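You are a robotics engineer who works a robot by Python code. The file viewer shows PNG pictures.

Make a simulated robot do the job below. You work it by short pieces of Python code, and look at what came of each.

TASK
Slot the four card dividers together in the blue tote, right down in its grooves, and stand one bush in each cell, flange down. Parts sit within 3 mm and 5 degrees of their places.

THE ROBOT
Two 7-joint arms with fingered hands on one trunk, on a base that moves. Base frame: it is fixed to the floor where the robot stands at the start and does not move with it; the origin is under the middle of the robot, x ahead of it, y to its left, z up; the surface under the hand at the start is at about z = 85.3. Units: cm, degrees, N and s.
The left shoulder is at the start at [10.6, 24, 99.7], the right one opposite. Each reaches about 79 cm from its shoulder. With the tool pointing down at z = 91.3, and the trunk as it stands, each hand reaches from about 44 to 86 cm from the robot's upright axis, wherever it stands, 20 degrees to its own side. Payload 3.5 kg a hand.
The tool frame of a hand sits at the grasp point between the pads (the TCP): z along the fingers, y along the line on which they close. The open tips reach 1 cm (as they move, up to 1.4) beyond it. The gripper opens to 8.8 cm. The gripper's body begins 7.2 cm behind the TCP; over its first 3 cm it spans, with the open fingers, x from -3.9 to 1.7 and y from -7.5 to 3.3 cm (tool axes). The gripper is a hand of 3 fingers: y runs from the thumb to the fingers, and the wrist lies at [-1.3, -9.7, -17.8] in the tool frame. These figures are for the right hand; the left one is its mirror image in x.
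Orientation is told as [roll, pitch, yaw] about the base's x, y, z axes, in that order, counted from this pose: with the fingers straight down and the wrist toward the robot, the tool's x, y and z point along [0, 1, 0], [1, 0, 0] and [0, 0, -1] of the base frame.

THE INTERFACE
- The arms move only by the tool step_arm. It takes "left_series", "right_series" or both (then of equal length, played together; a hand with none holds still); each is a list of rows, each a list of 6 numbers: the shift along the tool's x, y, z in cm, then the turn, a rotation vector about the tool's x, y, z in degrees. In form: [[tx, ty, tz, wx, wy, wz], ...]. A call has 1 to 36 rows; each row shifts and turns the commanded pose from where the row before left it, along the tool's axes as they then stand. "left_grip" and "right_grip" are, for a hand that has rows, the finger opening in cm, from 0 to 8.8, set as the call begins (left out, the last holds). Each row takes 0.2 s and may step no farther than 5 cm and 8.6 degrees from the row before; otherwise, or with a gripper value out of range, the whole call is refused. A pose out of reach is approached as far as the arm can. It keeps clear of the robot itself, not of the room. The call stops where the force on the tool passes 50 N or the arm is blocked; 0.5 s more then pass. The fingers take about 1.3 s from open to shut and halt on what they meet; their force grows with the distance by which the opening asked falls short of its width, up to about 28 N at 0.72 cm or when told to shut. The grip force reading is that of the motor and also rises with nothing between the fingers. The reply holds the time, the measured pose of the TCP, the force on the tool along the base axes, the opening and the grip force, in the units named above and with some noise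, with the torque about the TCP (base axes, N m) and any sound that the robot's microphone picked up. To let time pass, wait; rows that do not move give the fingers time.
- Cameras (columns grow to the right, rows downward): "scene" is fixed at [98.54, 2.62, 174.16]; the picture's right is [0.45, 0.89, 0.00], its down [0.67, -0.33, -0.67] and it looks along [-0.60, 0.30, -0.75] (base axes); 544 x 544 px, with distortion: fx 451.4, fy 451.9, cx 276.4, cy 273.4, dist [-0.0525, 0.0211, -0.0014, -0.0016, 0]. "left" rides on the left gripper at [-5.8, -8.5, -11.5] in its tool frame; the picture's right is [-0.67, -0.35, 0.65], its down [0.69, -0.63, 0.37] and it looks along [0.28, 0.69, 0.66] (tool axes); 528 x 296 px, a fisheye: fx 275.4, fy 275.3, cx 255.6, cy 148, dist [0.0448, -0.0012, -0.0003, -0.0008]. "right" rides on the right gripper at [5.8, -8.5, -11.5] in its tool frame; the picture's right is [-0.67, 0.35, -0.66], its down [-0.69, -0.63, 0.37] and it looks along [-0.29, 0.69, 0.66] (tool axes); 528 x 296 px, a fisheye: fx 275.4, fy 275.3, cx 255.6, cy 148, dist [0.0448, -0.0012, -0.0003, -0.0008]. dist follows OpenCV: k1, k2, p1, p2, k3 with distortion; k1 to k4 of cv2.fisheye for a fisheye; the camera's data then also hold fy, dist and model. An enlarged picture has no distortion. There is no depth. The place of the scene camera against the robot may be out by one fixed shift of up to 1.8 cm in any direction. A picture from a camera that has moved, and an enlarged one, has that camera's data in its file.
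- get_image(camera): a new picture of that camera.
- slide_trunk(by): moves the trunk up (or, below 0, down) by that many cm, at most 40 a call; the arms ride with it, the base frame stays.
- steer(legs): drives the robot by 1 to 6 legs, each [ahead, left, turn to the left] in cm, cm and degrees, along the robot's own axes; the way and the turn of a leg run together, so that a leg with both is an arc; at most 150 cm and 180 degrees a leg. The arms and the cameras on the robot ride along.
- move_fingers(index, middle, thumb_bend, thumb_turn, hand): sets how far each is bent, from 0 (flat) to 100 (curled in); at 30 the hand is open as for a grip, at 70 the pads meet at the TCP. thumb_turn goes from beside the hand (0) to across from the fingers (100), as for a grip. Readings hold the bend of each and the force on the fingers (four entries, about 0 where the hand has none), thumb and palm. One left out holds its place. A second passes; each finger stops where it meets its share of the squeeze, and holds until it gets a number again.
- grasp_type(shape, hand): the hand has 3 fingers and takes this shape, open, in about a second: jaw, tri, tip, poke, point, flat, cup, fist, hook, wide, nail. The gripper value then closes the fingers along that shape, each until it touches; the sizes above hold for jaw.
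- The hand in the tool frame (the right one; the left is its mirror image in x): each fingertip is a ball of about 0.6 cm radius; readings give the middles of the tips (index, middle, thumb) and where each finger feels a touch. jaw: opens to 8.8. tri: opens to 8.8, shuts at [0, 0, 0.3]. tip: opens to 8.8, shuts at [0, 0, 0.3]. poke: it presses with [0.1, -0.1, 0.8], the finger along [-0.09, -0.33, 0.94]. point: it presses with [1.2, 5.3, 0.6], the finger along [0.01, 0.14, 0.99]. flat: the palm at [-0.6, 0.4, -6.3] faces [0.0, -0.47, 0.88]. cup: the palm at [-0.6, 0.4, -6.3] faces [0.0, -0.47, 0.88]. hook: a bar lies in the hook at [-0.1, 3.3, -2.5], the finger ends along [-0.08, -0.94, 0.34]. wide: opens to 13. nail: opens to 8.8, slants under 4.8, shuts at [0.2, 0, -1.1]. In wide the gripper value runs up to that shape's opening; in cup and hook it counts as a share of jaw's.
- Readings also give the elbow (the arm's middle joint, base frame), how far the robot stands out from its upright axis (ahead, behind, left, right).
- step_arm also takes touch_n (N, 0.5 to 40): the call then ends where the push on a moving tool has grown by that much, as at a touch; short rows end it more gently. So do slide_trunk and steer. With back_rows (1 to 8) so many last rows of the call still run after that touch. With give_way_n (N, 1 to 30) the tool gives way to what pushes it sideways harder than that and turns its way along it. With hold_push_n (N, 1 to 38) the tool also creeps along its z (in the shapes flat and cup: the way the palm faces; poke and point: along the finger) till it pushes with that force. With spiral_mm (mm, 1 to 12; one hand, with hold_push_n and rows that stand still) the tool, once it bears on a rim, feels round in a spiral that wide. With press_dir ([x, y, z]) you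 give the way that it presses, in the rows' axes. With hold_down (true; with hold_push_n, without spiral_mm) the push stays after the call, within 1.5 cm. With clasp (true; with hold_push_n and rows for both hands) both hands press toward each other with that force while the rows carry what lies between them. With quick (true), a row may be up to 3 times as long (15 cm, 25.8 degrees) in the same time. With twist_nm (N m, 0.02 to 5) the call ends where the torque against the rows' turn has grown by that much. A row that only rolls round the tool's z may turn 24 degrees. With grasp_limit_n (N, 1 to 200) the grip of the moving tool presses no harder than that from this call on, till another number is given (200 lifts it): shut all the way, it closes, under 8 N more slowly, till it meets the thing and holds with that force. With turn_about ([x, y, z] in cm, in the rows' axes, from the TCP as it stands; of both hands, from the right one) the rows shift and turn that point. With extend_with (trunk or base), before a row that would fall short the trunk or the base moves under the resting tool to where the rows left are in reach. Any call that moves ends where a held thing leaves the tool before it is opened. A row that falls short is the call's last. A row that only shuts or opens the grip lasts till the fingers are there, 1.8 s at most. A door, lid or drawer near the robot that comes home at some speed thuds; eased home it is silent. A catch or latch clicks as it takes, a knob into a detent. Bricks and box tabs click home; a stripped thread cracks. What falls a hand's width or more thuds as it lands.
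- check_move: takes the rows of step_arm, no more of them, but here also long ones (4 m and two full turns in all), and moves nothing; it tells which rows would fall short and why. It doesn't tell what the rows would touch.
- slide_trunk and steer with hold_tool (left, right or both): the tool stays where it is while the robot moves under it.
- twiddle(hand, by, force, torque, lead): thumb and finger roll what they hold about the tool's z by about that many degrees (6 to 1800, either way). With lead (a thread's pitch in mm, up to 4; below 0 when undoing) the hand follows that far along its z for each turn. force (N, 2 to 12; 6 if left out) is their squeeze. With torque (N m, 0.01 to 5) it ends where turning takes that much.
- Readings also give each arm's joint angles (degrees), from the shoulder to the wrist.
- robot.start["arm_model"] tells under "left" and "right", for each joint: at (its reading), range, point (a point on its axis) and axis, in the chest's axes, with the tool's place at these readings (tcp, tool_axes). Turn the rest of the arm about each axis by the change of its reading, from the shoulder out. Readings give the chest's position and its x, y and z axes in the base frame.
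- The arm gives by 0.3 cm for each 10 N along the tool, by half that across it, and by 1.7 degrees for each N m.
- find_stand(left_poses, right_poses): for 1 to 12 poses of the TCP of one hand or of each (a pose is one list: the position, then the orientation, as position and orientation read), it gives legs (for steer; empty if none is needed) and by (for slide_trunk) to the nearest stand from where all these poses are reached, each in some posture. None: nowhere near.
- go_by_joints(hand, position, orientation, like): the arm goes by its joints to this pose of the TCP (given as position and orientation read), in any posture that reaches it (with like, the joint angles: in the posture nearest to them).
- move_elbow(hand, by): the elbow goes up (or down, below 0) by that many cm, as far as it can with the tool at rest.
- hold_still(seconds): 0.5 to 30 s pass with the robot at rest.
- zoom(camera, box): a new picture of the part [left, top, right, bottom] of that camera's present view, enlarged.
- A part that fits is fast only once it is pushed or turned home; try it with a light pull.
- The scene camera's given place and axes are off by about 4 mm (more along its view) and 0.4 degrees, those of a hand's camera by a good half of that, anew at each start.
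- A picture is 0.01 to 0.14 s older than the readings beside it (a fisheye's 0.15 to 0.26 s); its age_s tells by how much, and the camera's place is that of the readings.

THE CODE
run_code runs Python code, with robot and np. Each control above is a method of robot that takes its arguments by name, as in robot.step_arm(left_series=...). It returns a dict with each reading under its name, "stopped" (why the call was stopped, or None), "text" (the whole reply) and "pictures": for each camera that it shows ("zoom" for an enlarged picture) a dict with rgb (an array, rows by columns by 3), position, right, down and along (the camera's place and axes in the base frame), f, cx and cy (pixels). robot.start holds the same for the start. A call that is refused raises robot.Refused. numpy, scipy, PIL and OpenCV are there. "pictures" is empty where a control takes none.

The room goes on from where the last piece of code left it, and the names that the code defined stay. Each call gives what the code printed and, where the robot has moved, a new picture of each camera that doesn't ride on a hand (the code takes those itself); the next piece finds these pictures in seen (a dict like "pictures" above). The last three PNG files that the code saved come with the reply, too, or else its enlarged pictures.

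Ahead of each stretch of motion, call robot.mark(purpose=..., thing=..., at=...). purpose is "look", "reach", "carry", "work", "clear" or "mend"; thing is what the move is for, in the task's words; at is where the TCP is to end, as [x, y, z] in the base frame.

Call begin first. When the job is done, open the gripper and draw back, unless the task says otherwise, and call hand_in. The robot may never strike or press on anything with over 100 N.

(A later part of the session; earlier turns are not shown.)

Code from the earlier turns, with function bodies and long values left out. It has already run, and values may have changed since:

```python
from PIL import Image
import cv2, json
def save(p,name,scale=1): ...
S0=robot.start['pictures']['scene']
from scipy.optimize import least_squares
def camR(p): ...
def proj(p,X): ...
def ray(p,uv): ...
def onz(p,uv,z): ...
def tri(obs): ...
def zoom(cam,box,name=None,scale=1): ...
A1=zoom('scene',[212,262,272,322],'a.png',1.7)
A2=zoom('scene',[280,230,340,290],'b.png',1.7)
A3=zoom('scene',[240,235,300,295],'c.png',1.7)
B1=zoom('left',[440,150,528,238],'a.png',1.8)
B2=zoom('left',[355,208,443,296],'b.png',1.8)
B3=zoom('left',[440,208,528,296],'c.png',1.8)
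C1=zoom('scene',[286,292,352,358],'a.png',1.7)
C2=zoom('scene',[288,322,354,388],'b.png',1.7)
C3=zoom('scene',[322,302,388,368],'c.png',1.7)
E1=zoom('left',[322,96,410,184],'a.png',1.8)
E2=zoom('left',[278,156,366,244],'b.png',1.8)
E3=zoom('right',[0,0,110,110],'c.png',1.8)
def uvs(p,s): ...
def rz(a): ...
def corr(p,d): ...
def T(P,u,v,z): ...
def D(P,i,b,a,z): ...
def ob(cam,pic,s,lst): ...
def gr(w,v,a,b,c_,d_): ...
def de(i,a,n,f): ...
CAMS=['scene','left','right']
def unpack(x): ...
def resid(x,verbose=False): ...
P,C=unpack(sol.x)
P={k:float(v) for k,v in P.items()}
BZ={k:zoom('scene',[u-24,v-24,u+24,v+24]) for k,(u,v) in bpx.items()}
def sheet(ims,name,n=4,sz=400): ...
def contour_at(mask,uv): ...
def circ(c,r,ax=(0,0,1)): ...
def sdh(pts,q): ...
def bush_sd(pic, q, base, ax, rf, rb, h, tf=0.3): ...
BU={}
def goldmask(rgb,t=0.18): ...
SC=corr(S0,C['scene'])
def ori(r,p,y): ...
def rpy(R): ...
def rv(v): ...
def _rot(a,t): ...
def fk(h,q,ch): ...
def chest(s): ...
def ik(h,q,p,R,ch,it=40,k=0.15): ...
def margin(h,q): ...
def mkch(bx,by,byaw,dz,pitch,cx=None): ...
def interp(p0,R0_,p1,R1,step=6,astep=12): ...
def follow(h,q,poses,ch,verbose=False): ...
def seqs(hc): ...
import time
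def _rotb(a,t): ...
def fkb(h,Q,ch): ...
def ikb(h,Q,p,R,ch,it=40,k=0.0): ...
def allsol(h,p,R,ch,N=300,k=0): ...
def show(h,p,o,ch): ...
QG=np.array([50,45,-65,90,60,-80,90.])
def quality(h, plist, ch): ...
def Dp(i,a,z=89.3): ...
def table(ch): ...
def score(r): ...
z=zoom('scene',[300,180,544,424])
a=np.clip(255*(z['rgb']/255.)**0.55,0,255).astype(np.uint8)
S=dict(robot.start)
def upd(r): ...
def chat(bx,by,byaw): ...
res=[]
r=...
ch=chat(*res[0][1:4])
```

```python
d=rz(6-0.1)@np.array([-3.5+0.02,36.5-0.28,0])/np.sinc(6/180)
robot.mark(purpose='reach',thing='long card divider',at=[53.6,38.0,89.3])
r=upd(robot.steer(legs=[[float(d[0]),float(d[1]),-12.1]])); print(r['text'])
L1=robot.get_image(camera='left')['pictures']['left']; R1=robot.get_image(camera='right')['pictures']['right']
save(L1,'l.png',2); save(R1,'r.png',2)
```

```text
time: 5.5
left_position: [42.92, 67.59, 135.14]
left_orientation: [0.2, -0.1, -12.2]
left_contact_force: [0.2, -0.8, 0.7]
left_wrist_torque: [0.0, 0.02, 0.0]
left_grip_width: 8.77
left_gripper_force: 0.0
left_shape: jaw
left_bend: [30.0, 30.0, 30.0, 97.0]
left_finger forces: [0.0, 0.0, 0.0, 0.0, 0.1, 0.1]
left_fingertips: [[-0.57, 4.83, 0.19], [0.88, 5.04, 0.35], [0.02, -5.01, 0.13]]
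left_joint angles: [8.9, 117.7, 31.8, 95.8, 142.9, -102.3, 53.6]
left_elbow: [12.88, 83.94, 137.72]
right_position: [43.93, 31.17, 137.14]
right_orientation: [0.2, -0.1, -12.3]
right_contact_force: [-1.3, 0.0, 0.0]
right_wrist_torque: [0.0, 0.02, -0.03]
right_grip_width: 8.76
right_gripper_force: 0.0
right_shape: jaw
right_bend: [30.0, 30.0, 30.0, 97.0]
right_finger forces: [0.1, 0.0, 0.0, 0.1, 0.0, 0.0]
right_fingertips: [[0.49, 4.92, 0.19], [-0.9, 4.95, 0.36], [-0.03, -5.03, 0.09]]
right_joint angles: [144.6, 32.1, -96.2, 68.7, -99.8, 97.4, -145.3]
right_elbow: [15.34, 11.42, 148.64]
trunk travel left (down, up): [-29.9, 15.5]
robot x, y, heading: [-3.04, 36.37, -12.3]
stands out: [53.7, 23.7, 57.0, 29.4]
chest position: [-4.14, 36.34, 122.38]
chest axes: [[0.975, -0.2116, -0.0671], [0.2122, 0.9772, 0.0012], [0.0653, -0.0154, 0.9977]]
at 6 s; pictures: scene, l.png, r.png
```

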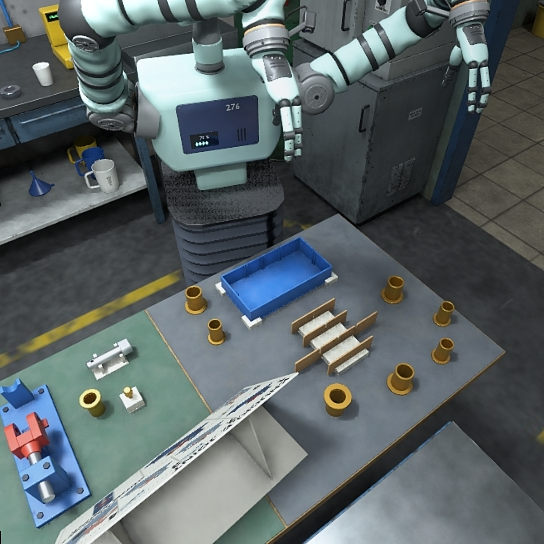

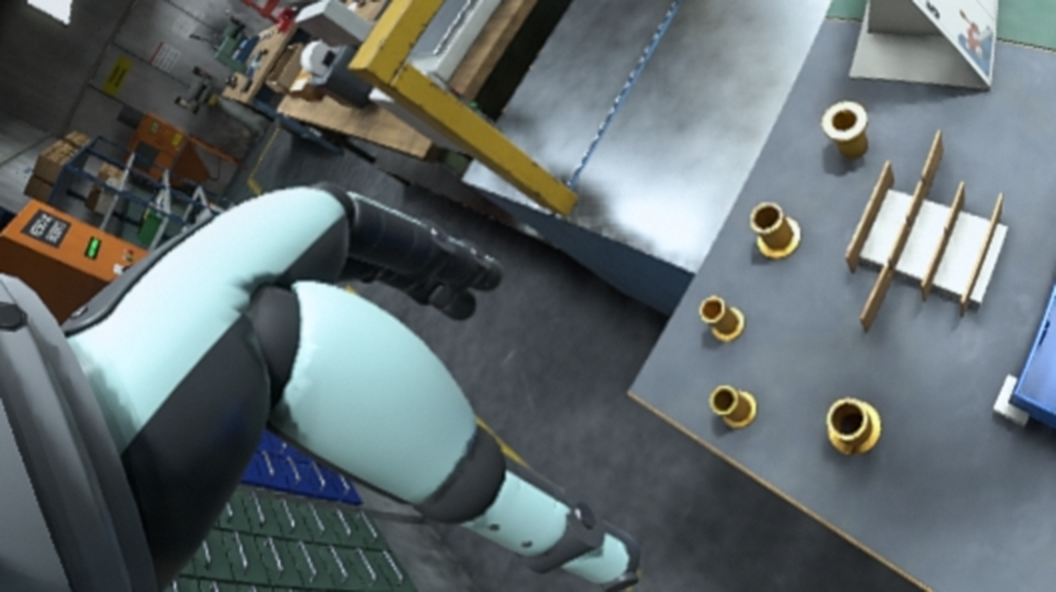

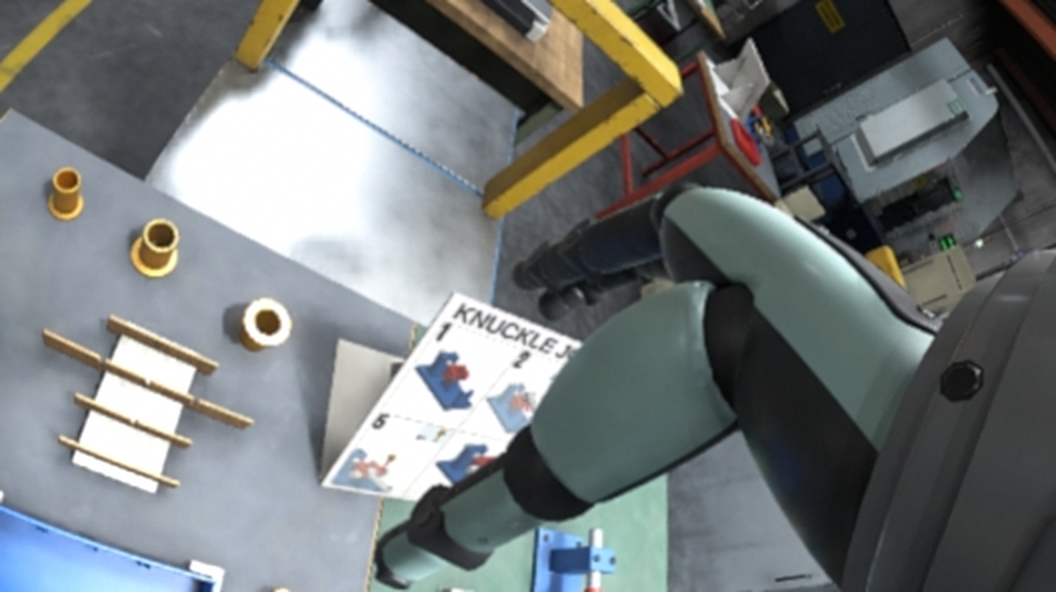

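```python
from scipy.ndimage import map_coordinates
# card frame: x = thickness (b), y = length (a), z = up, origin in its middle
CH_=P['dt']-P['db']
def card_outline(long,slot_up,P=P):
    hl=P['hl'] if long else P['hs']; h=(P['dt']-P['db'])/2; c=P['c']; s=P['s']; w=0.2
    pts=[(-hl,-h+c),(-hl,h-c),(-hl+c,h)]
    for v in([-P['p'],0,P['p']] if long else [0]): pts+=[(v-s,h),(v-w,h-(s-w)),(v-w,0),(v+w,0),(v+w,h-(s-w)),(v+s,h)]
    pts+=[(hl-c,h),(hl,h-c),(hl,-h+c),(hl-c,-h),(-hl+c,-h)]
    pts=np.array(pts); 
    if not slot_up: pts[:,1]*=-1
    return pts
def card_geom(long,slot_up,pos,R,P=P):
    o=card_outline(long,slot_up,P); t=P['th']/2; E=[]
    for sb in(-1,1):
        for i in range(len(o)):
            a,b=o[i],o[(i+1)%len(o)]
            if np.linalg.norm(a-b)>0.6: E.append([[sb*t,*a],[sb*t,*b]])
    hl=o[:,0].max(); h=o[:,1].max()
    E=np.array(E)@R.T+pos
    return E,[(np.array(pos),R,np.array([t,hl,h]))]
def rack_card(P,i): return card_geom(i==3,i in(2,3),np.array([P[f'x{i}'],P[f'y{i}'],(P['dt']+P['db'])/2]),rz(P[f'a{i}']),P)
def tote_geom(P):
    W,L,t,top,fl,p,d,g,gi=[P[k] for k in('W','L','t','top','fl','p','d','g','gi')]; E=[]; B=[]
    for w,l in((W,L),(W-t,L-t)):
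        c=[(-w,-l),(w,-l),(w,l),(-w,l)]
        for i in range(4): E.append([[*c[i],top],[*c[(i+1)%4],top]])
    for i in range(4): E.append([[*c[i],fl],[*c[(i+1)%4],fl]])
    zc=(top+P['tab'])/2; hh=(top-P['tab'])/2
    for s in(-1,1):
        B.append(([s*(W-t/2),0,zc],[t/2,L,hh])); B.append(([0,s*(L-t/2),zc],[W,t/2,hh]))
        for q in(-1,1):
            for v in(-p,0,p):
                for gg in(g,gi): E.append([[s*(W-t-d),v+q*gg,fl],[s*(W-t-d),v+q*gg,top-0.6]])
                B.append(([s*(W-t-d/2),v+q*(g+gi)/2,zc-0.2],[d/2,(g-gi)/2,hh-0.2]))
            for gg in(g,gi): E.append([[q*gg,s*(L-t-d),fl],[q*gg,s*(L-t-d),top-0.6]])
            B.append(([q*(g+gi)/2,s*(L-t-d/2),zc-0.2],[(g-gi)/2,d/2,hh-0.2]))
    R=rz(P['tyaw']); o=np.array([P['tx'],P['ty'],0])
    return np.array(E,float)@R.T+o,[(R@np.array(c)+o,R,np.array(h)) for c,h in B]
def rack_boxes(P):
    R=rz(8.55); out=[]
    for i in(1,2,3):
        c=(np.array([P[f'x{i}'],P[f'y{i}']])+np.array([P[f'x{i+1}'],P[f'y{i+1}']]))/2; out.append((np.r_[c,86.2],R,np.array([2.02,4.6,0.9])))
    out.append((np.array([P['x1'],P['y1'],86.2])+R@[-0.8,0,0],R,np.array([.6,4.6,.9]))); out.append((np.array([P['x4'],P['y4'],86.2])+R@[0.8,0,0],R,np.array([.6,4.6,.9])))
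    return out
def visible(cam,X,boxes,eps=0.025):
    ok=np.ones(len(X),bool)
    for c,R,h in boxes:
        o=(cam-c)@R; d=(X-c)@R-o; d=np.where(np.abs(d)<1e-9,1e-9,d); hh=np.maximum(h-eps,1e-3)
        t1=(-hh-o)/d; t2=(hh-o)/d; tn=np.minimum(t1,t2).max(1); tf=np.maximum(t1,t2).min(1); ok&=~((tn<tf)&(tn<1)&(tf>0))
    return ok
def samples(E,step=0.25):
    idx=[];s=[]
    for i,(a,b) in enumerate(E):
        n=max(2,int(np.linalg.norm(b-a)/step)); idx+=[i]*n; s+=list((np.arange(n)+0.5)/n)
    return np.array(idx),np.array(s)
def ptsof(E,idx,s): return E[idx,0]+(E[idx,1]-E[idx,0])*s[:,None]
def gradimg(pic,sig=1.0):
    key=('g',sig)
    if key not in pic:
        a=cv2.GaussianBlur(np.sqrt(pic['rgb'].astype(np.float32))*16,(0,0),sig); pic[key]=(cv2.Sobel(a,cv2.CV_32F,1,0)/8,cv2.Sobel(a,cv2.CV_32F,0,1)/8)
    return pic[key]
def gmag(pic,uv,n,sig=1.0):
    gx,gy=gradimg(pic,sig); sh=uv.shape[:-1]; m=uv.reshape(-1,1,2).astype(np.float32); out=[]
    for k in range(0,len(m),30000):
        mm=m[k:k+30000]; out.append(np.stack([cv2.remap(g,mm[...,0],mm[...,1],cv2.INTER_LINEAR)[:,0] for g in(gx,gy)],1))
    G=np.concatenate(out).reshape(*sh,2,3); return np.linalg.norm((G*n[...,None]).sum(-2),axis=-1)
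def prep(pic,pc,E,boxes,step=0.25,mask=None):
    idx,s=samples(E,step); X=ptsof(E,idx,s); front=((X-pc['position'])@pc['along'])>2
    uv=proj(pc,X); H,W_=pic['rgb'].shape[:2]
    ok=front&visible(pc['position'],X,boxes)&(uv[:,0]>6)&(uv[:,0]<W_-6)&(uv[:,1]>6)&(uv[:,1]<H-6)
    if mask is not None: ok&=mask(X,uv)
    idx,s,X,uv=idx[ok],s[ok],X[ok],uv[ok]
    if len(X)==0: return idx,s,uv,uv
    t=proj(pc,X+0.01*(E[idx,1]-E[idx,0])/np.linalg.norm(E[idx,1]-E[idx,0],axis=1)[:,None])-uv; t/=np.linalg.norm(t,axis=1)[:,None]
    return idx,s,uv,np.c_[-t[:,1],t[:,0]]
def coarse(pic,uv,n,rng_=16):
    g=np.arange(-rng_,rng_+1,1.); sh=np.array([(a,b) for a in g for b in g]); k=max(1,len(uv)//300)
    sc=np.minimum(gmag(pic,uv[None,::k]+sh[:,None],np.broadcast_to(n[None,::k],(len(sh),*n[::k].shape)),1.3),12).mean(1); return sh[sc.argmax()]
def match(pic,uv,n,w=4,thr=2.0):
    o=np.arange(-w,w+0.01,0.25); G=gmag(pic,uv[:,None]+o[None,:,None]*n[:,None],np.broadcast_to(n[:,None],(len(uv),len(o),2)))
    pk=(G[:,1:-1]>=G[:,:-2])&(G[:,1:-1]>G[:,2:]); Gw=np.where(pk,G[:,1:-1],0)*np.exp(-0.5*(o[1:-1]/w)**2); j=Gw.argmax(1); ok=Gw.max(1)>thr
    return uv+o[1:-1][j][:,None]*n,ok
def overlay(pic,pc,E,boxes,name=None,scale=1.8,col=(255,0,0),base=None):
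    im=cv2.resize(pic['rgb'].astype(np.uint8),None,fx=scale,fy=scale,interpolation=cv2.INTER_CUBIC) if base is None else base
    idx,s,uv,n=prep(pic,pc,E,boxes,0.15)
    for u in uv: cv2.circle(im,tuple(np.round(((u+0.5)*scale-0.5)*8).astype(int).tolist()),8,col,-1,cv2.LINE_AA,3)
    if name: Image.fromarray(im).save(name)
    return im
def cat(gs): return np.concatenate([g[0] for g in gs]),sum([list(g[1]) for g in gs],[])
RAW={'scene':S0}
def look(cam,X,size,name=None,scale=1.8):
    # enlarged picture round the point(s) X
    raw=S0 if cam=='scene' else robot.get_image(camera=cam)['pictures'][cam]
    uv=proj(corr(raw,C[cam]),X).mean(0); H,W_=raw['rgb'].shape[:2]; size=min(size,H)
    l=np.clip(uv[0]-size/2,0,W_-size); t=np.clip(uv[1]-size/2,0,H-size)
    z=zoom(cam,[l,t,l+size,t+size],name,scale); z['cam']=cam; return z
def cc(z): return corr(z,C[z['cam']])
def scene_geom(P,cards=(1,2,3,4)):
    E,B=cat([rack_card(P,i) for i in cards]+[tote_geom(P)]); return E,B+rack_boxes(P)
V1=look('left',[[51,40.3,88]],110); V2=look('right',[[51,40.3,88]],120)
E,B=scene_geom(P)
overlay(V1,cc(V1),E,B,'a.png'); overlay(V2,cc(V2),E,B,'b.png')
for V in(V1,V2):
    idx,s,uv,n=prep(V,cc(V),E,B); print(coarse(V,uv,n),V['f'])
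```

```text
[ 7. -7.] 706.0
[2. 7.] 680.8
at 6 s; pictures: a.png, b.png
```

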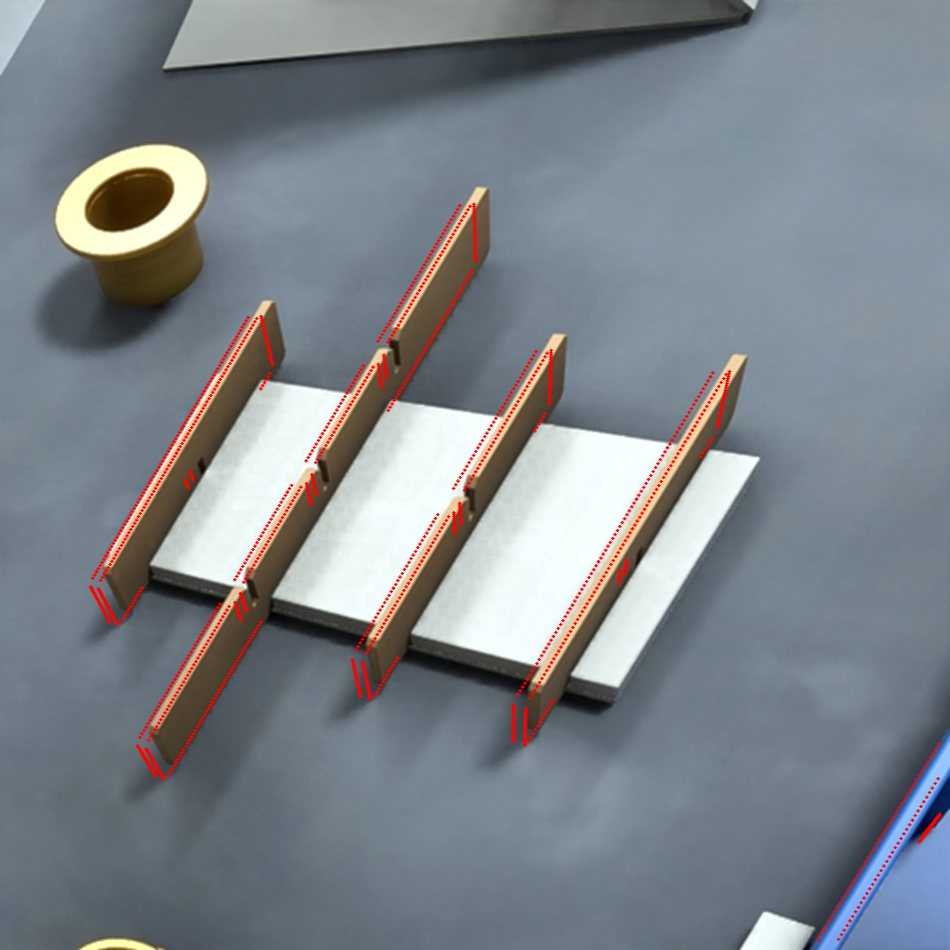

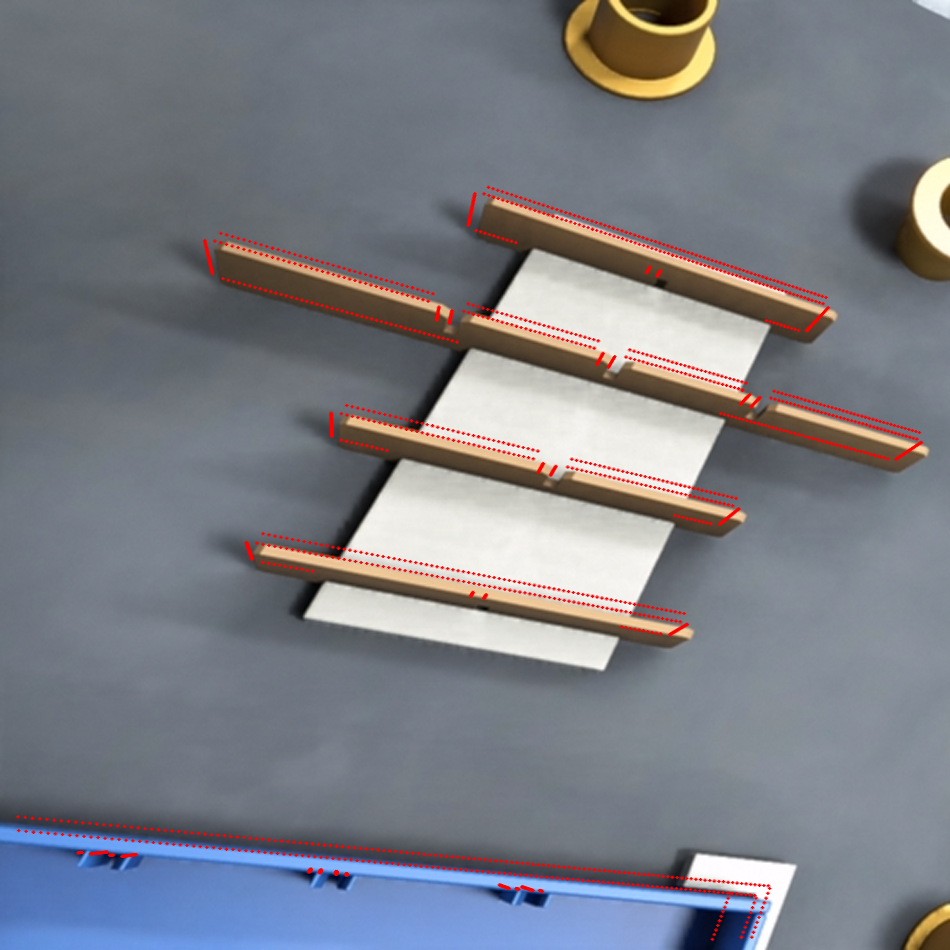

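```python
VIEWS=[]
def addview(pic,cam,pose,stand,cards=(1,2,3,4),tote=True,mask=None,extra=None):
    v=dict(pic=pic,cam=cam,pose=pose,stand=stand,cards=cards,tote=tote,mask=mask,extra=extra); VIEWS.append(v); return v
for pic in(A1,A2,A3,C1,C2,C3): addview(pic,'scene',None,1)
for pic in(B1,B2,B3,E1,E2): addview(pic,'left','L0',0)
addview(E3,'right','R0',0)
V3=look('right',[[34,37,88]],140); V4=look('left',[[34,48,88]],100)
nv=[addview(V1,'left','L1',1),addview(V2,'right','R1',1),addview(V3,'right','R1',1),addview(V4,'left','L1',1)]
G=dict(P=dict(P),C={k:np.array(v) for k,v in C.items()},N={},st=np.zeros(4))
def viewcam(v,G):
    pc=corr(v['pic'],G['C'][v['cam']])
    if v['pose'] is not None: pc=corr(pc,G['N'].get(v['pose'],np.zeros(6)))
    if v['stand']==0:
        R=rz(G['st'][3]); pc['position']=R@pc['position']+G['st'][:3]
        for k in('right','down','along'): pc[k]=R@pc[k]
    return pc
def geom_all(P):
    d={i:rack_card(P,i) for i in(1,2,3,4)}; d['t']=tote_geom(P); return d
def vgeom(v,gd,P,boxes=False):
    gs=[gd[i] for i in v['cards']]+([gd['t']] if v['tote'] else []); E=np.concatenate([g[0] for g in gs])
    if not boxes: return E
    return E,sum([list(g[1]) for g in gs],[])+rack_boxes(P)+(v['extra'] or [])
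def rematch(v,G,w=4,docoarse=False):
    E,B=vgeom(v,geom_all(G['P']),G['P'],True); pc=viewcam(v,G); idx,s,uv,n=prep(v['pic'],pc,E,B,0.3,v['mask'])
    sh=coarse(v['pic'],uv,n,docoarse) if docoarse else 0
    m,ok=match(v['pic'],uv+sh,n,w); v['m']=(idx[ok],s[ok],m[ok],n[ok]); return sh
PK=['tx','ty','tyaw','W','L','t','top','fl','p','d','g','gi','x1','y1','a1','x2','y2','a2','x3','y3','a3','x4','y4','a4','hs','hl','th','dt','db']
def BA(G,views,pn=(0.06,0.1),verbose=True):
    poses=sorted({v['pose'] for v in views if v['pose']})
    def pack(G): return np.r_[[G['P'][k] for k in PK],np.concatenate([G['C'][c] for c in CAMS]),G['st'],np.concatenate([G['N'].get(p,np.zeros(6)) for p in poses])]
    def unp(x):
        n=len(PK); Pn=dict(G['P']); Pn.update(zip(PK,map(float,x[:n])))
        return dict(P=Pn,C={c:x[n+6*i:n+6*i+6] for i,c in enumerate(CAMS)},st=x[n+18:n+22],N={p:x[n+22+6*i:n+28+6*i] for i,p in enumerate(poses)})
    def f(x,det=False):
        g=unp(x); gd=geom_all(g['P']); r=[]
        for v in views:
            idx,s,m,n=v['m']; d=((proj(viewcam(v,g),ptsof(vgeom(v,gd,g['P']),idx,s))-m)*n).sum(1)
            if det: print(v['cam'],v['pose'],len(d),np.median(np.abs(d)).round(2),end=' | ')
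            r.append(np.sign(d)*np.sqrt(np.log1p((d/0.8)**2))*0.6)
        Pn=g['P']; r+=[g['C']['scene'][:3]/0.8,g['C']['scene'][3:]/0.25]
        for c in('left','right'): r+=[g['C'][c][:3]/0.14,g['C'][c][3:]/0.15]
        for p in poses: r+=[g['N'][p][:3]/pn[0],g['N'][p][3:]/pn[1]]
        r+=[g['st']/[0.6,0.6,0.1,0.3],[(Pn['fl']-85.55)/0.15,(Pn['db']-85.6)/0.15]]
        return np.concatenate(r)
    s=least_squares(f,pack(G),max_nfev=12); g=unp(s.x)
    if verbose:
        f(s.x,True); print(); sd=np.sqrt(np.diag(np.linalg.pinv(s.jac.T@s.jac)))
        print({k:round(g['P'][k],2) for k in PK}); print('sd tx,ty,top',sd[[0,1,6]]); print(g['C'],'stand',g['st']); print(g['N'])
    return g
t0=time.time()
for v in VIEWS: print(rematch(v,G,3,14 if v['pose'] in('L1','R1') else False),end=' ')
G=BA(G,VIEWS,verbose=False)
for v in VIEWS: rematch(v,G,3)
G=BA(G,VIEWS); print(time.time()-t0)
for v,nm in zip(nv[:3],'abc'):
    E,B=vgeom(v,geom_all(G['P']),G['P'],True); overlay(v['pic'],viewcam(v,G),E,B,nm+'.png')
```

```text
0 0 0 0 0 0 0 0 0 0 0 0 [ 7. -7.] [2. 7.] [2. 5.] [ 7. -8.] scene None 302 0.28 | scene None 331 0.24 | scene None 369 0.3 | scene None 394 0.24 | scene None 364 0.29 | scene None 351 0.22 | left L0 267 0.29 | left L0 349 0.32 | left L0 408 0.29 | left L0 318 0.21 | left L0 320 0.24 | right R0 258 0.23 | left L1 706 0.24 | right R1 856 0.26 | right R1 993 0.27 | left L1 495 0.26 | 
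{'tx': 29.34, 'ty': 36.55, 'tyaw': 8.3, 'W': 6.89, 'L': 12.55, 't': 0.36, 'top': 90.17, 'fl': 85.57, 'p': 5.3, 'd': 0.42, 'g': 0.5, 'gi': 0.19, 'x1': 44.22, 'y1': 38.72, 'a1': 8.26, 'x2': 48.61, 'y2': 39.36, 'a2': 8.28, 'x3': 53.01, 'y3': 40.0, 'a3': 8.27, 'x4': 57.4, 'y4': 40.65, 'a4': 8.3, 'hs': 6.45, 'hl': 12.1, 'th': 0.31, 'dt': 90.04, 'db': 85.64}
sd tx,ty,top [0.12 0.13 0.09]
{'scene': array([-1.07, -0.53, -0.2 , -0.19, -0.1 , -0.35]), 'left': array([ 0.07,  0.13,  0.12,  0.21, -0.03,  0.02]), 'right': array([ 0.11, -0.03, -0.03,  0.04, -0.19,  0.19])} stand [-0.23 -0.52 -0.02 -0.07]
{'L0': array([-0.  ,  0.  , -0.  ,  0.  ,  0.01, -0.02]), 'L1': array([ 0.01,  0.02,  0.02,  0.09, -0.02,  0.03]), 'R0': array([-0.  ,  0.01,  0.01, -0.02, -0.03,  0.02]), 'R1': array([ 0.02, -0.01, -0.01,  0.04, -0.05,  0.07])}
9.944034337997437
at 6 s; pictures: a.png, b.png, c.png
```

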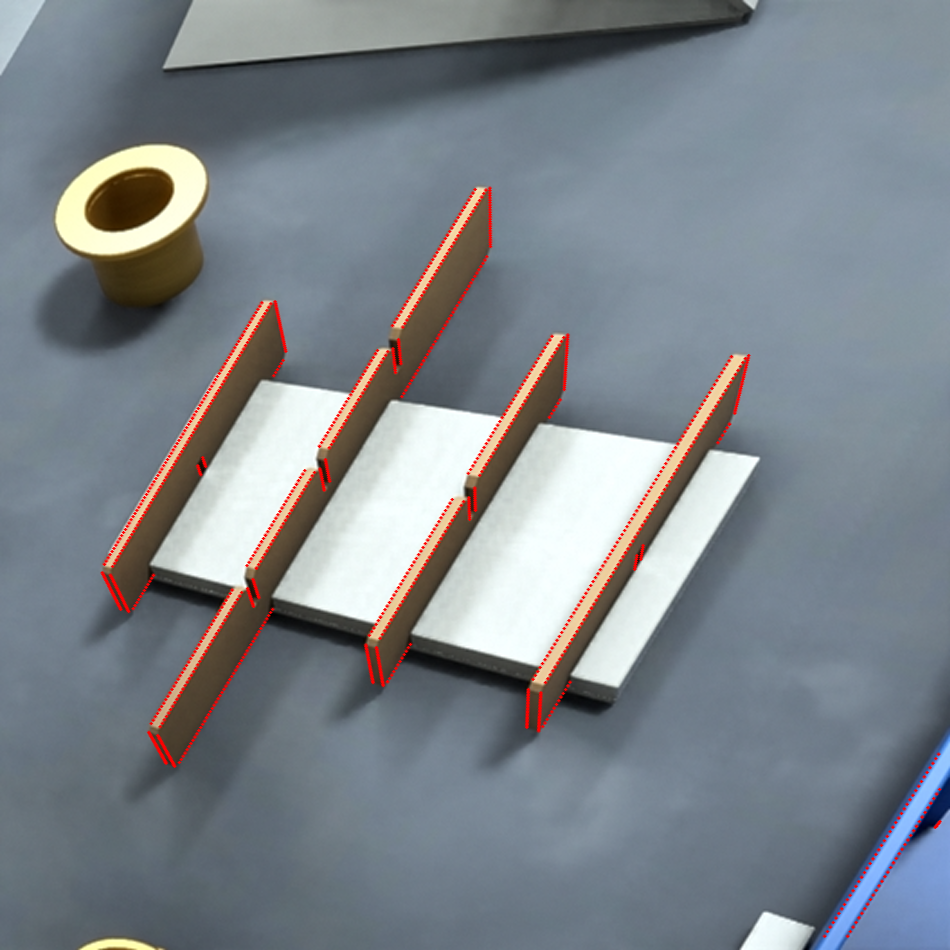

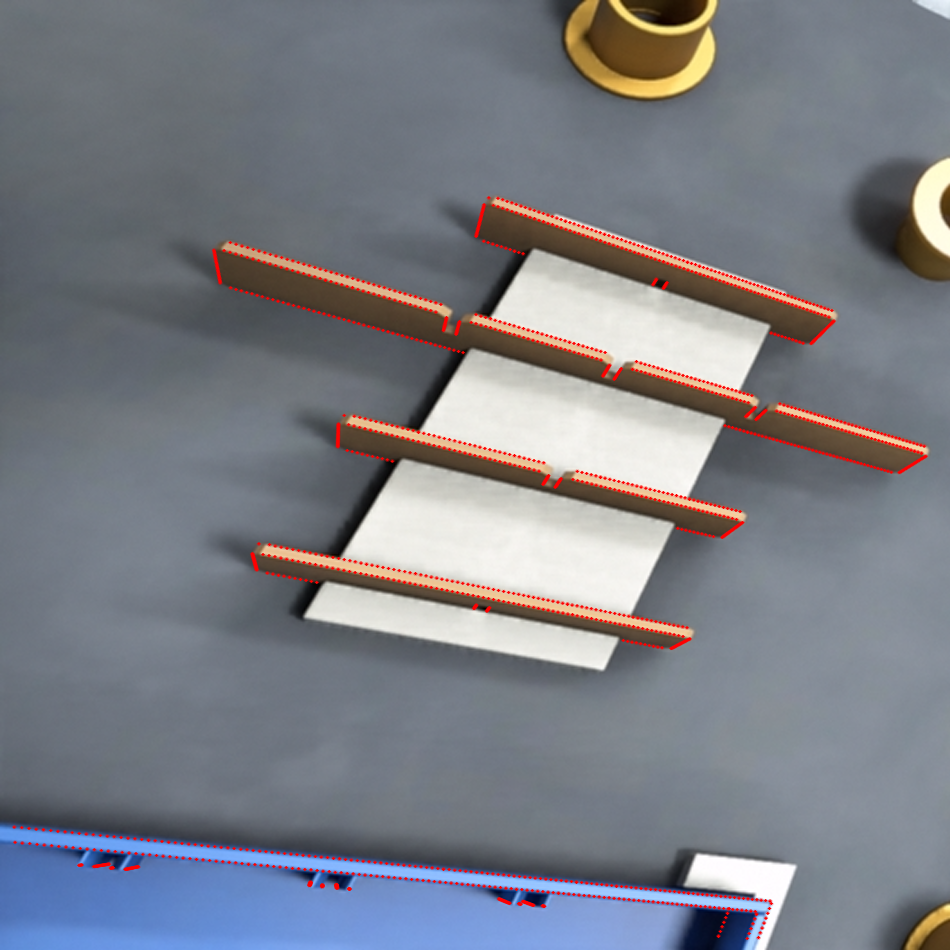

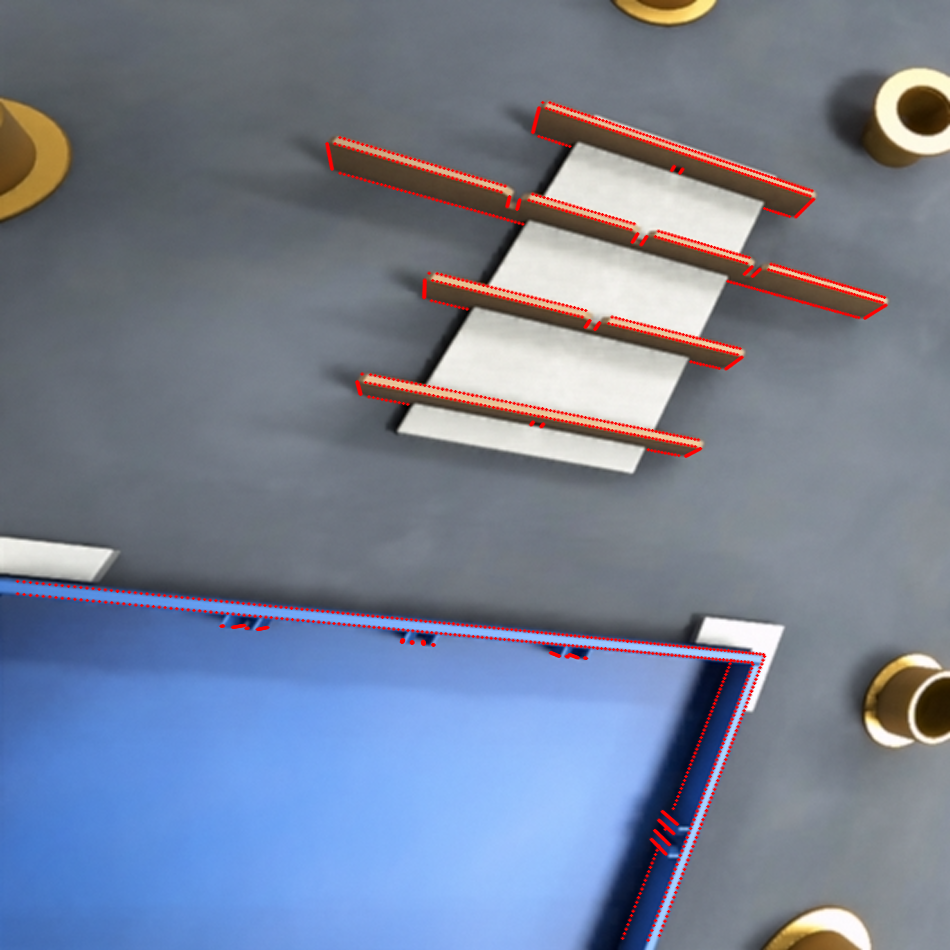

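```python
P=G['P']; C=G['C']; ty=P['tyaw']; SC=corr(S0,C['scene'])
def fitbush(k):
    pic=BZ[k]; pc=corr(pic,C['scene']); q=contour_at(goldmask(pic['rgb'],0.08 if k=='H' else 0.18),(272,272))[::4]; up=k in 'GH'
    if k=='A': q=q[q[:,1]>135]
    f=(lambda x:bush_sd(pc,q,[x[0],x[1],85.34+x[4]],[0,0,-1],x[2],x[3],x[4])) if up else (lambda x:bush_sd(pc,q,[x[0],x[1],85.34],[0,0,1],x[2],x[3],x[4]))
    return least_squares(f,BU[k],loss='soft_l1').x
for k in BU: BU[k]=fitbush(k); print(k,BU[k])
CH=chest(S)
print('sign top corner',tri([(SC,(298,373)),(corr(R1,C['right']),(226.5,145.5))]))
pg=D(P,3,0,-2.45,99.5); 
show('right',pg,(0,0,ty),CH); 
qt,e,a=ik('right',QG,pg,ori(0,0,ty),CH); print(qt,e,a)
q0=np.array(S['right_joint angles'])
for s in np.linspace(0,1,11):
    p,R,pts,_=fk('right',q0+(qt-q0)*s,CH); print(round(s,1),p,'elbow',pts[3],'wrist',pts[5])
```

```text
A [26.55 15.24  2.81  1.97  5.48]
B [37.83 16.27  2.11  1.51  5.47]
C [46.28 60.93  2.82  1.98  5.43]
D [58.17 67.18  2.11  1.53  5.45]
E [66.16 59.97  2.11  1.52  5.44]
F [67.36 47.37  2.82  1.99  5.43]
G [65.71 31.75  2.81  1.97  5.51]
H [ 43.53 -13.12   2.12   1.54   5.47]
sign top corner (array([ 67.64,  20.84, 111.89]), [np.float64(0.06671957297806995), np.float64(0.06671957297806241)])
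    [ 98.  10. -91.  63.  83. -63.  82.] m 33.0 elbow [ 27.  13. 124.]
    [ 104.   10. -101.   63. -121.   56. -127.] m 33.0 elbow [ 27.  14. 127.]
    [ 73.  -0. -46.  62.  54. -91.  69.] m 23.0 elbow [ 24.  15. 112.]
    [ 61. -22.  -8.  61. 141.  96. 168.] m 1.0 elbow [ 20.  23. 108.]
[ 82.51   6.95 -64.88  62.55  67.5  -80.97  76.52] 5.553667658425572e-12 6.38798603804364e-12
0.0 [ 43.47  31.04 137.48] elbow [ 14.94  10.89 148.85] wrist [ 33.58  31.81 155.19]
0.1 [ 44.41  38.95 134.2 ] elbow [ 17.57  11.04 146.45] wrist [ 36.15  32.36 151.53]
0.2 [ 44.75  46.02 133.69] elbow [ 19.93  11.15 143.76] wrist [ 38.36  32.84 147.74]
0.3 [ 46.04  50.74 135.38] elbow [ 21.97  11.24 140.82] wrist [ 40.2   33.25 143.86]
0.4 [ 49.24  52.27 137.36] elbow [ 23.68  11.33 137.67] wrist [ 41.68  33.61 139.95]
0.5 [ 54.05  50.77 137.29] elbow [ 25.01  11.42 134.35] wrist [ 42.82  33.92 136.03]
0.6 [ 59.    47.34 133.66] elbow [ 25.97  11.54 130.91] wrist [ 43.63  34.18 132.14]
0.7 [ 62.22  43.41 126.47] elbow [ 26.53  11.7  127.41] wrist [ 44.12  34.41 128.3 ]
0.8 [ 62.37  40.2  117.11] elbow [ 26.7   11.92 123.88] wrist [ 44.33  34.61 124.54]
0.9 [ 59.18  38.27 107.55] elbow [ 26.49  12.2  120.39] wrist [ 44.26  34.78 120.86]
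1.0 [53.36 37.58 99.5 ] elbow [ 25.9   12.56 116.99] wrist [ 43.95  34.92 117.29]
at 6 s; pictures: none, as the robot has not moved
```

```python
def mark(purpose,thing,at): robot.mark(purpose=purpose,thing=thing,at=[round(float(a),1) for a in at])
def rep(r,hands=('left','right')):
    upd(r); print('t',r['time'],'stopped:',r['stopped'])
    known=set(robot.start.keys())
    for h in hands:
        print(h,'pos',r[h+'_position'],'ori',r[h+'_orientation'],'F',r[h+'_contact_force'],'T',r[h+'_wrist_torque'],'w',r[h+'_grip_width'],'gf',r[h+'_gripper_force'])
        print('   tips',r[h+'_fingertips'],'ff',r[h+'_finger forces'],'q',r[h+'_joint angles'],'elbow',r[h+'_elbow'])
    for k in r:
        if k not in known: print('  *',k,':',r[k])
    return r
mark('reach','long card divider',D(P,3,0,-2.45,89.2))
r=rep(robot.go_by_joints(hand='right',position=pg.tolist(),orientation=[0,0,ty],like=qt.tolist()),['right'])
print(r['chest position'],r['robot x, y, heading'],r['trunk travel left (down, up)'])
R2=robot.get_image(camera='right')['pictures']['right']; save(R2,'r.png',2)
V5=look('right',[D(P,3,0,4,88)],200)
E,B=scene_geom(P); overlay(V5,cc(V5),E,B,'a.png')
```

```text
t 9.8 stopped: None
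right pos [53.35, 37.48, 99.55] ori [-0.2, -0.1, 8.1] F [-0.3, -0.7, 0.6] T [0.02, 0.0, 0.02] w 8.79 gf 0.0
   tips [[0.49, 4.92, 0.19], [-0.9, 4.95, 0.36], [-0.03, -5.03, 0.09]] ff [0.0, 0.0, 0.0, 0.1, 0.1, 0.0] q [81.4, 7.9, -63.5, 65.4, 66.6, -83.1, 77.8] elbow [25.88, 12.26, 116.73]
[-4.04, 36.63, 122.31] [-3.04, 36.36, -12.3] [-29.9, 15.5]
at 10 s; pictures: scene, r.png, a.png
```

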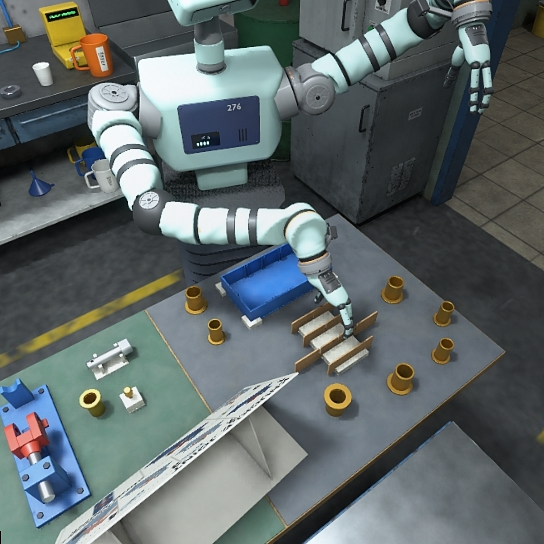

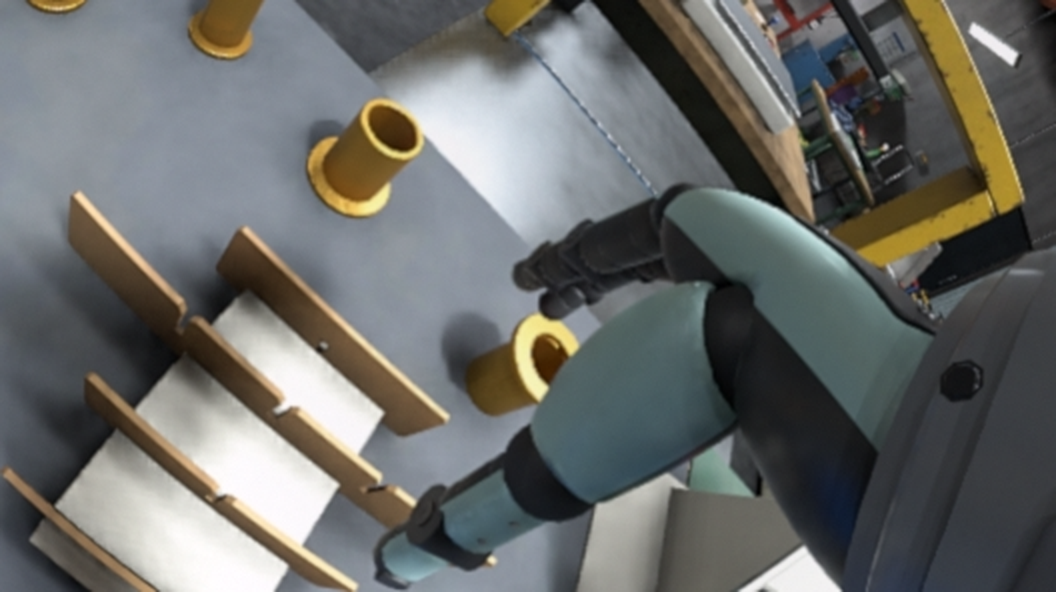

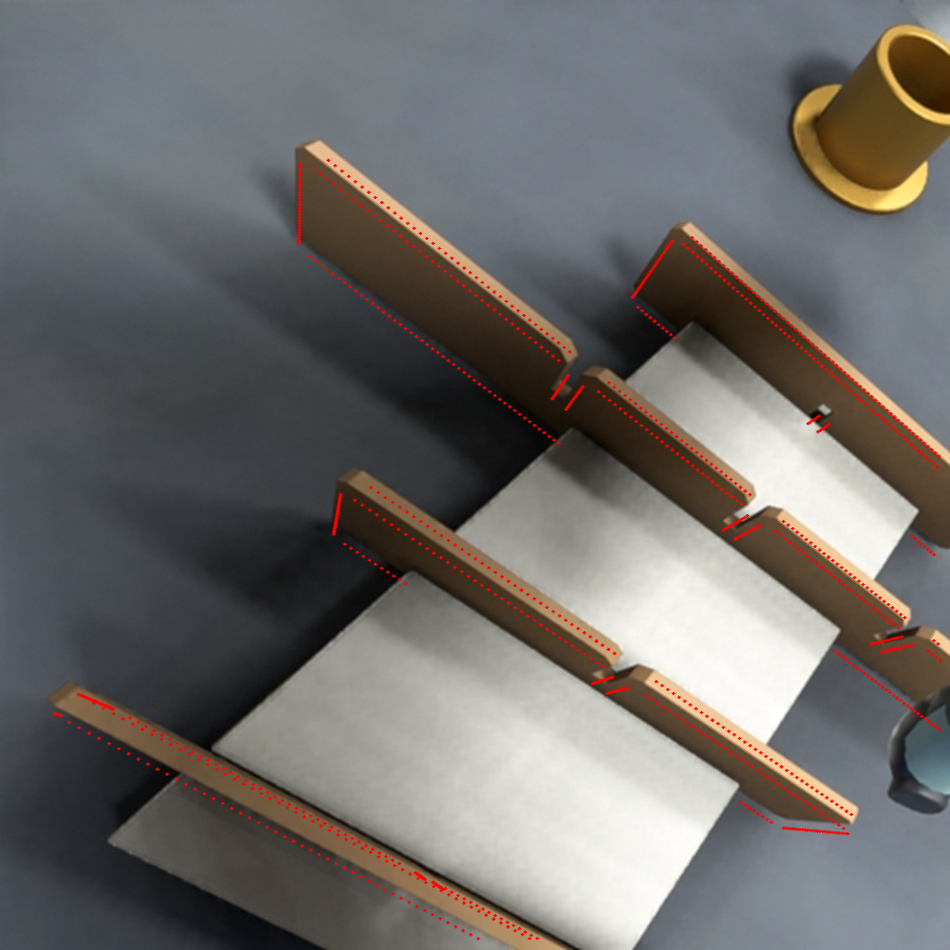

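```python
def pose(h,r=None):
    r=r or S; return np.array(r[h+'_position'],float),ori(*r[h+'_orientation'])
def tips(h,r=None):
    r=r or S; p,R=pose(h,r); return np.array(r[h+'_fingertips'])@R.T+p
def drawballs(im,pc,X,scale,rad=0.6,col=(0,255,0)):
    for x in X:
        uv=proj(pc,circ(x,rad,x-pc['position']))
        cv2.polylines(im,[np.round(((uv+0.5)*scale-0.5)*8).astype(np.int32)],True,col,1,cv2.LINE_AA,3)
    return im
V5b=look('right',[D(P,3,0,2,88)],200); print(V5['position'],V5b['position'],V5['along'].round(4).tolist(),V5b['along'].round(4).tolist())
v5=addview(V5b,'right','R2',1,tote=False); print(rematch(v5,G,3,12))
G2=BA(G,VIEWS,pn=(0.15,0.2),verbose=False)
for v in VIEWS: rematch(v,G2,3)
G2=BA(G2,VIEWS,pn=(0.15,0.2))
zs=look('scene',tips('right'),60); im=cv2.resize(zs['rgb'],None,fx=1.7,fy=1.7,interpolation=cv2.INTER_CUBIC); drawballs(im,corr(zs,G2['C']['scene']),tips('right'),1.7); Image.fromarray(im).save('a.png')
zr=look('right',tips('right'),220); im=cv2.resize(zr['rgb'],None,fx=1.7,fy=1.7,interpolation=cv2.INTER_CUBIC); drawballs(im,corr(zr,G2['C']['right']),tips('right'),1.7); Image.fromarray(im).save('b.png')
```

```text
[ 44.14  42.05 110.98] [ 44.14  42.05 110.98] [0.7297, -0.1857, -0.6581] [0.7297, -0.1857, -0.6581]
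[-1. -7.]
scene None 304 0.26 | scene None 331 0.26 | scene None 369 0.26 | scene None 394 0.25 | scene None 364 0.27 | scene None 351 0.24 | left L0 267 0.27 | left L0 351 0.27 | left L0 408 0.26 | left L0 317 0.23 | left L0 320 0.24 | right R0 258 0.24 | left L1 706 0.25 | right R1 850 0.25 | right R1 989 0.25 | left L1 494 0.25 | right R2 539 0.26 | 
{'tx': 29.32, 'ty': 36.61, 'tyaw': 8.39, 'W': 6.88, 'L': 12.54, 't': 0.36, 'top': 90.21, 'fl': 85.61, 'p': 5.3, 'd': 0.42, 'g': 0.5, 'gi': 0.19, 'x1': 44.18, 'y1': 38.81, 'a1': 8.35, 'x2': 48.57, 'y2': 39.46, 'a2': 8.35, 'x3': 52.96, 'y3': 40.1, 'a3': 8.36, 'x4': 57.35, 'y4': 40.75, 'a4': 8.38, 'hs': 6.44, 'hl': 12.09, 'th': 0.31, 'dt': 90.08, 'db': 85.67}
sd tx,ty,top [0.14 0.15 0.09]
{'scene': array([-0.92, -0.6 , -0.09, -0.18, -0.05, -0.28]), 'left': array([ 0.05,  0.12,  0.08,  0.15, -0.02,  0.03]), 'right': array([ 0.04,  0.03,  0.03,  0.06, -0.06,  0.15])} stand [-0.19 -0.49 -0.01  0.02]
{'L0': array([ 0.03,  0.02,  0.03,  0.06, -0.  , -0.04]), 'L1': array([ 0.02,  0.12,  0.06,  0.21, -0.03,  0.09]), 'R0': array([ 0.04,  0.02, -0.02, -0.1 , -0.13,  0.01]), 'R1': array([ 0.04, -0.11, -0.08, -0.02, -0.12,  0.19]), 'R2': array([-0.03,  0.12,  0.13,  0.23,  0.13,  0.06])}
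at 10 s; pictures: a.png, b.png
```

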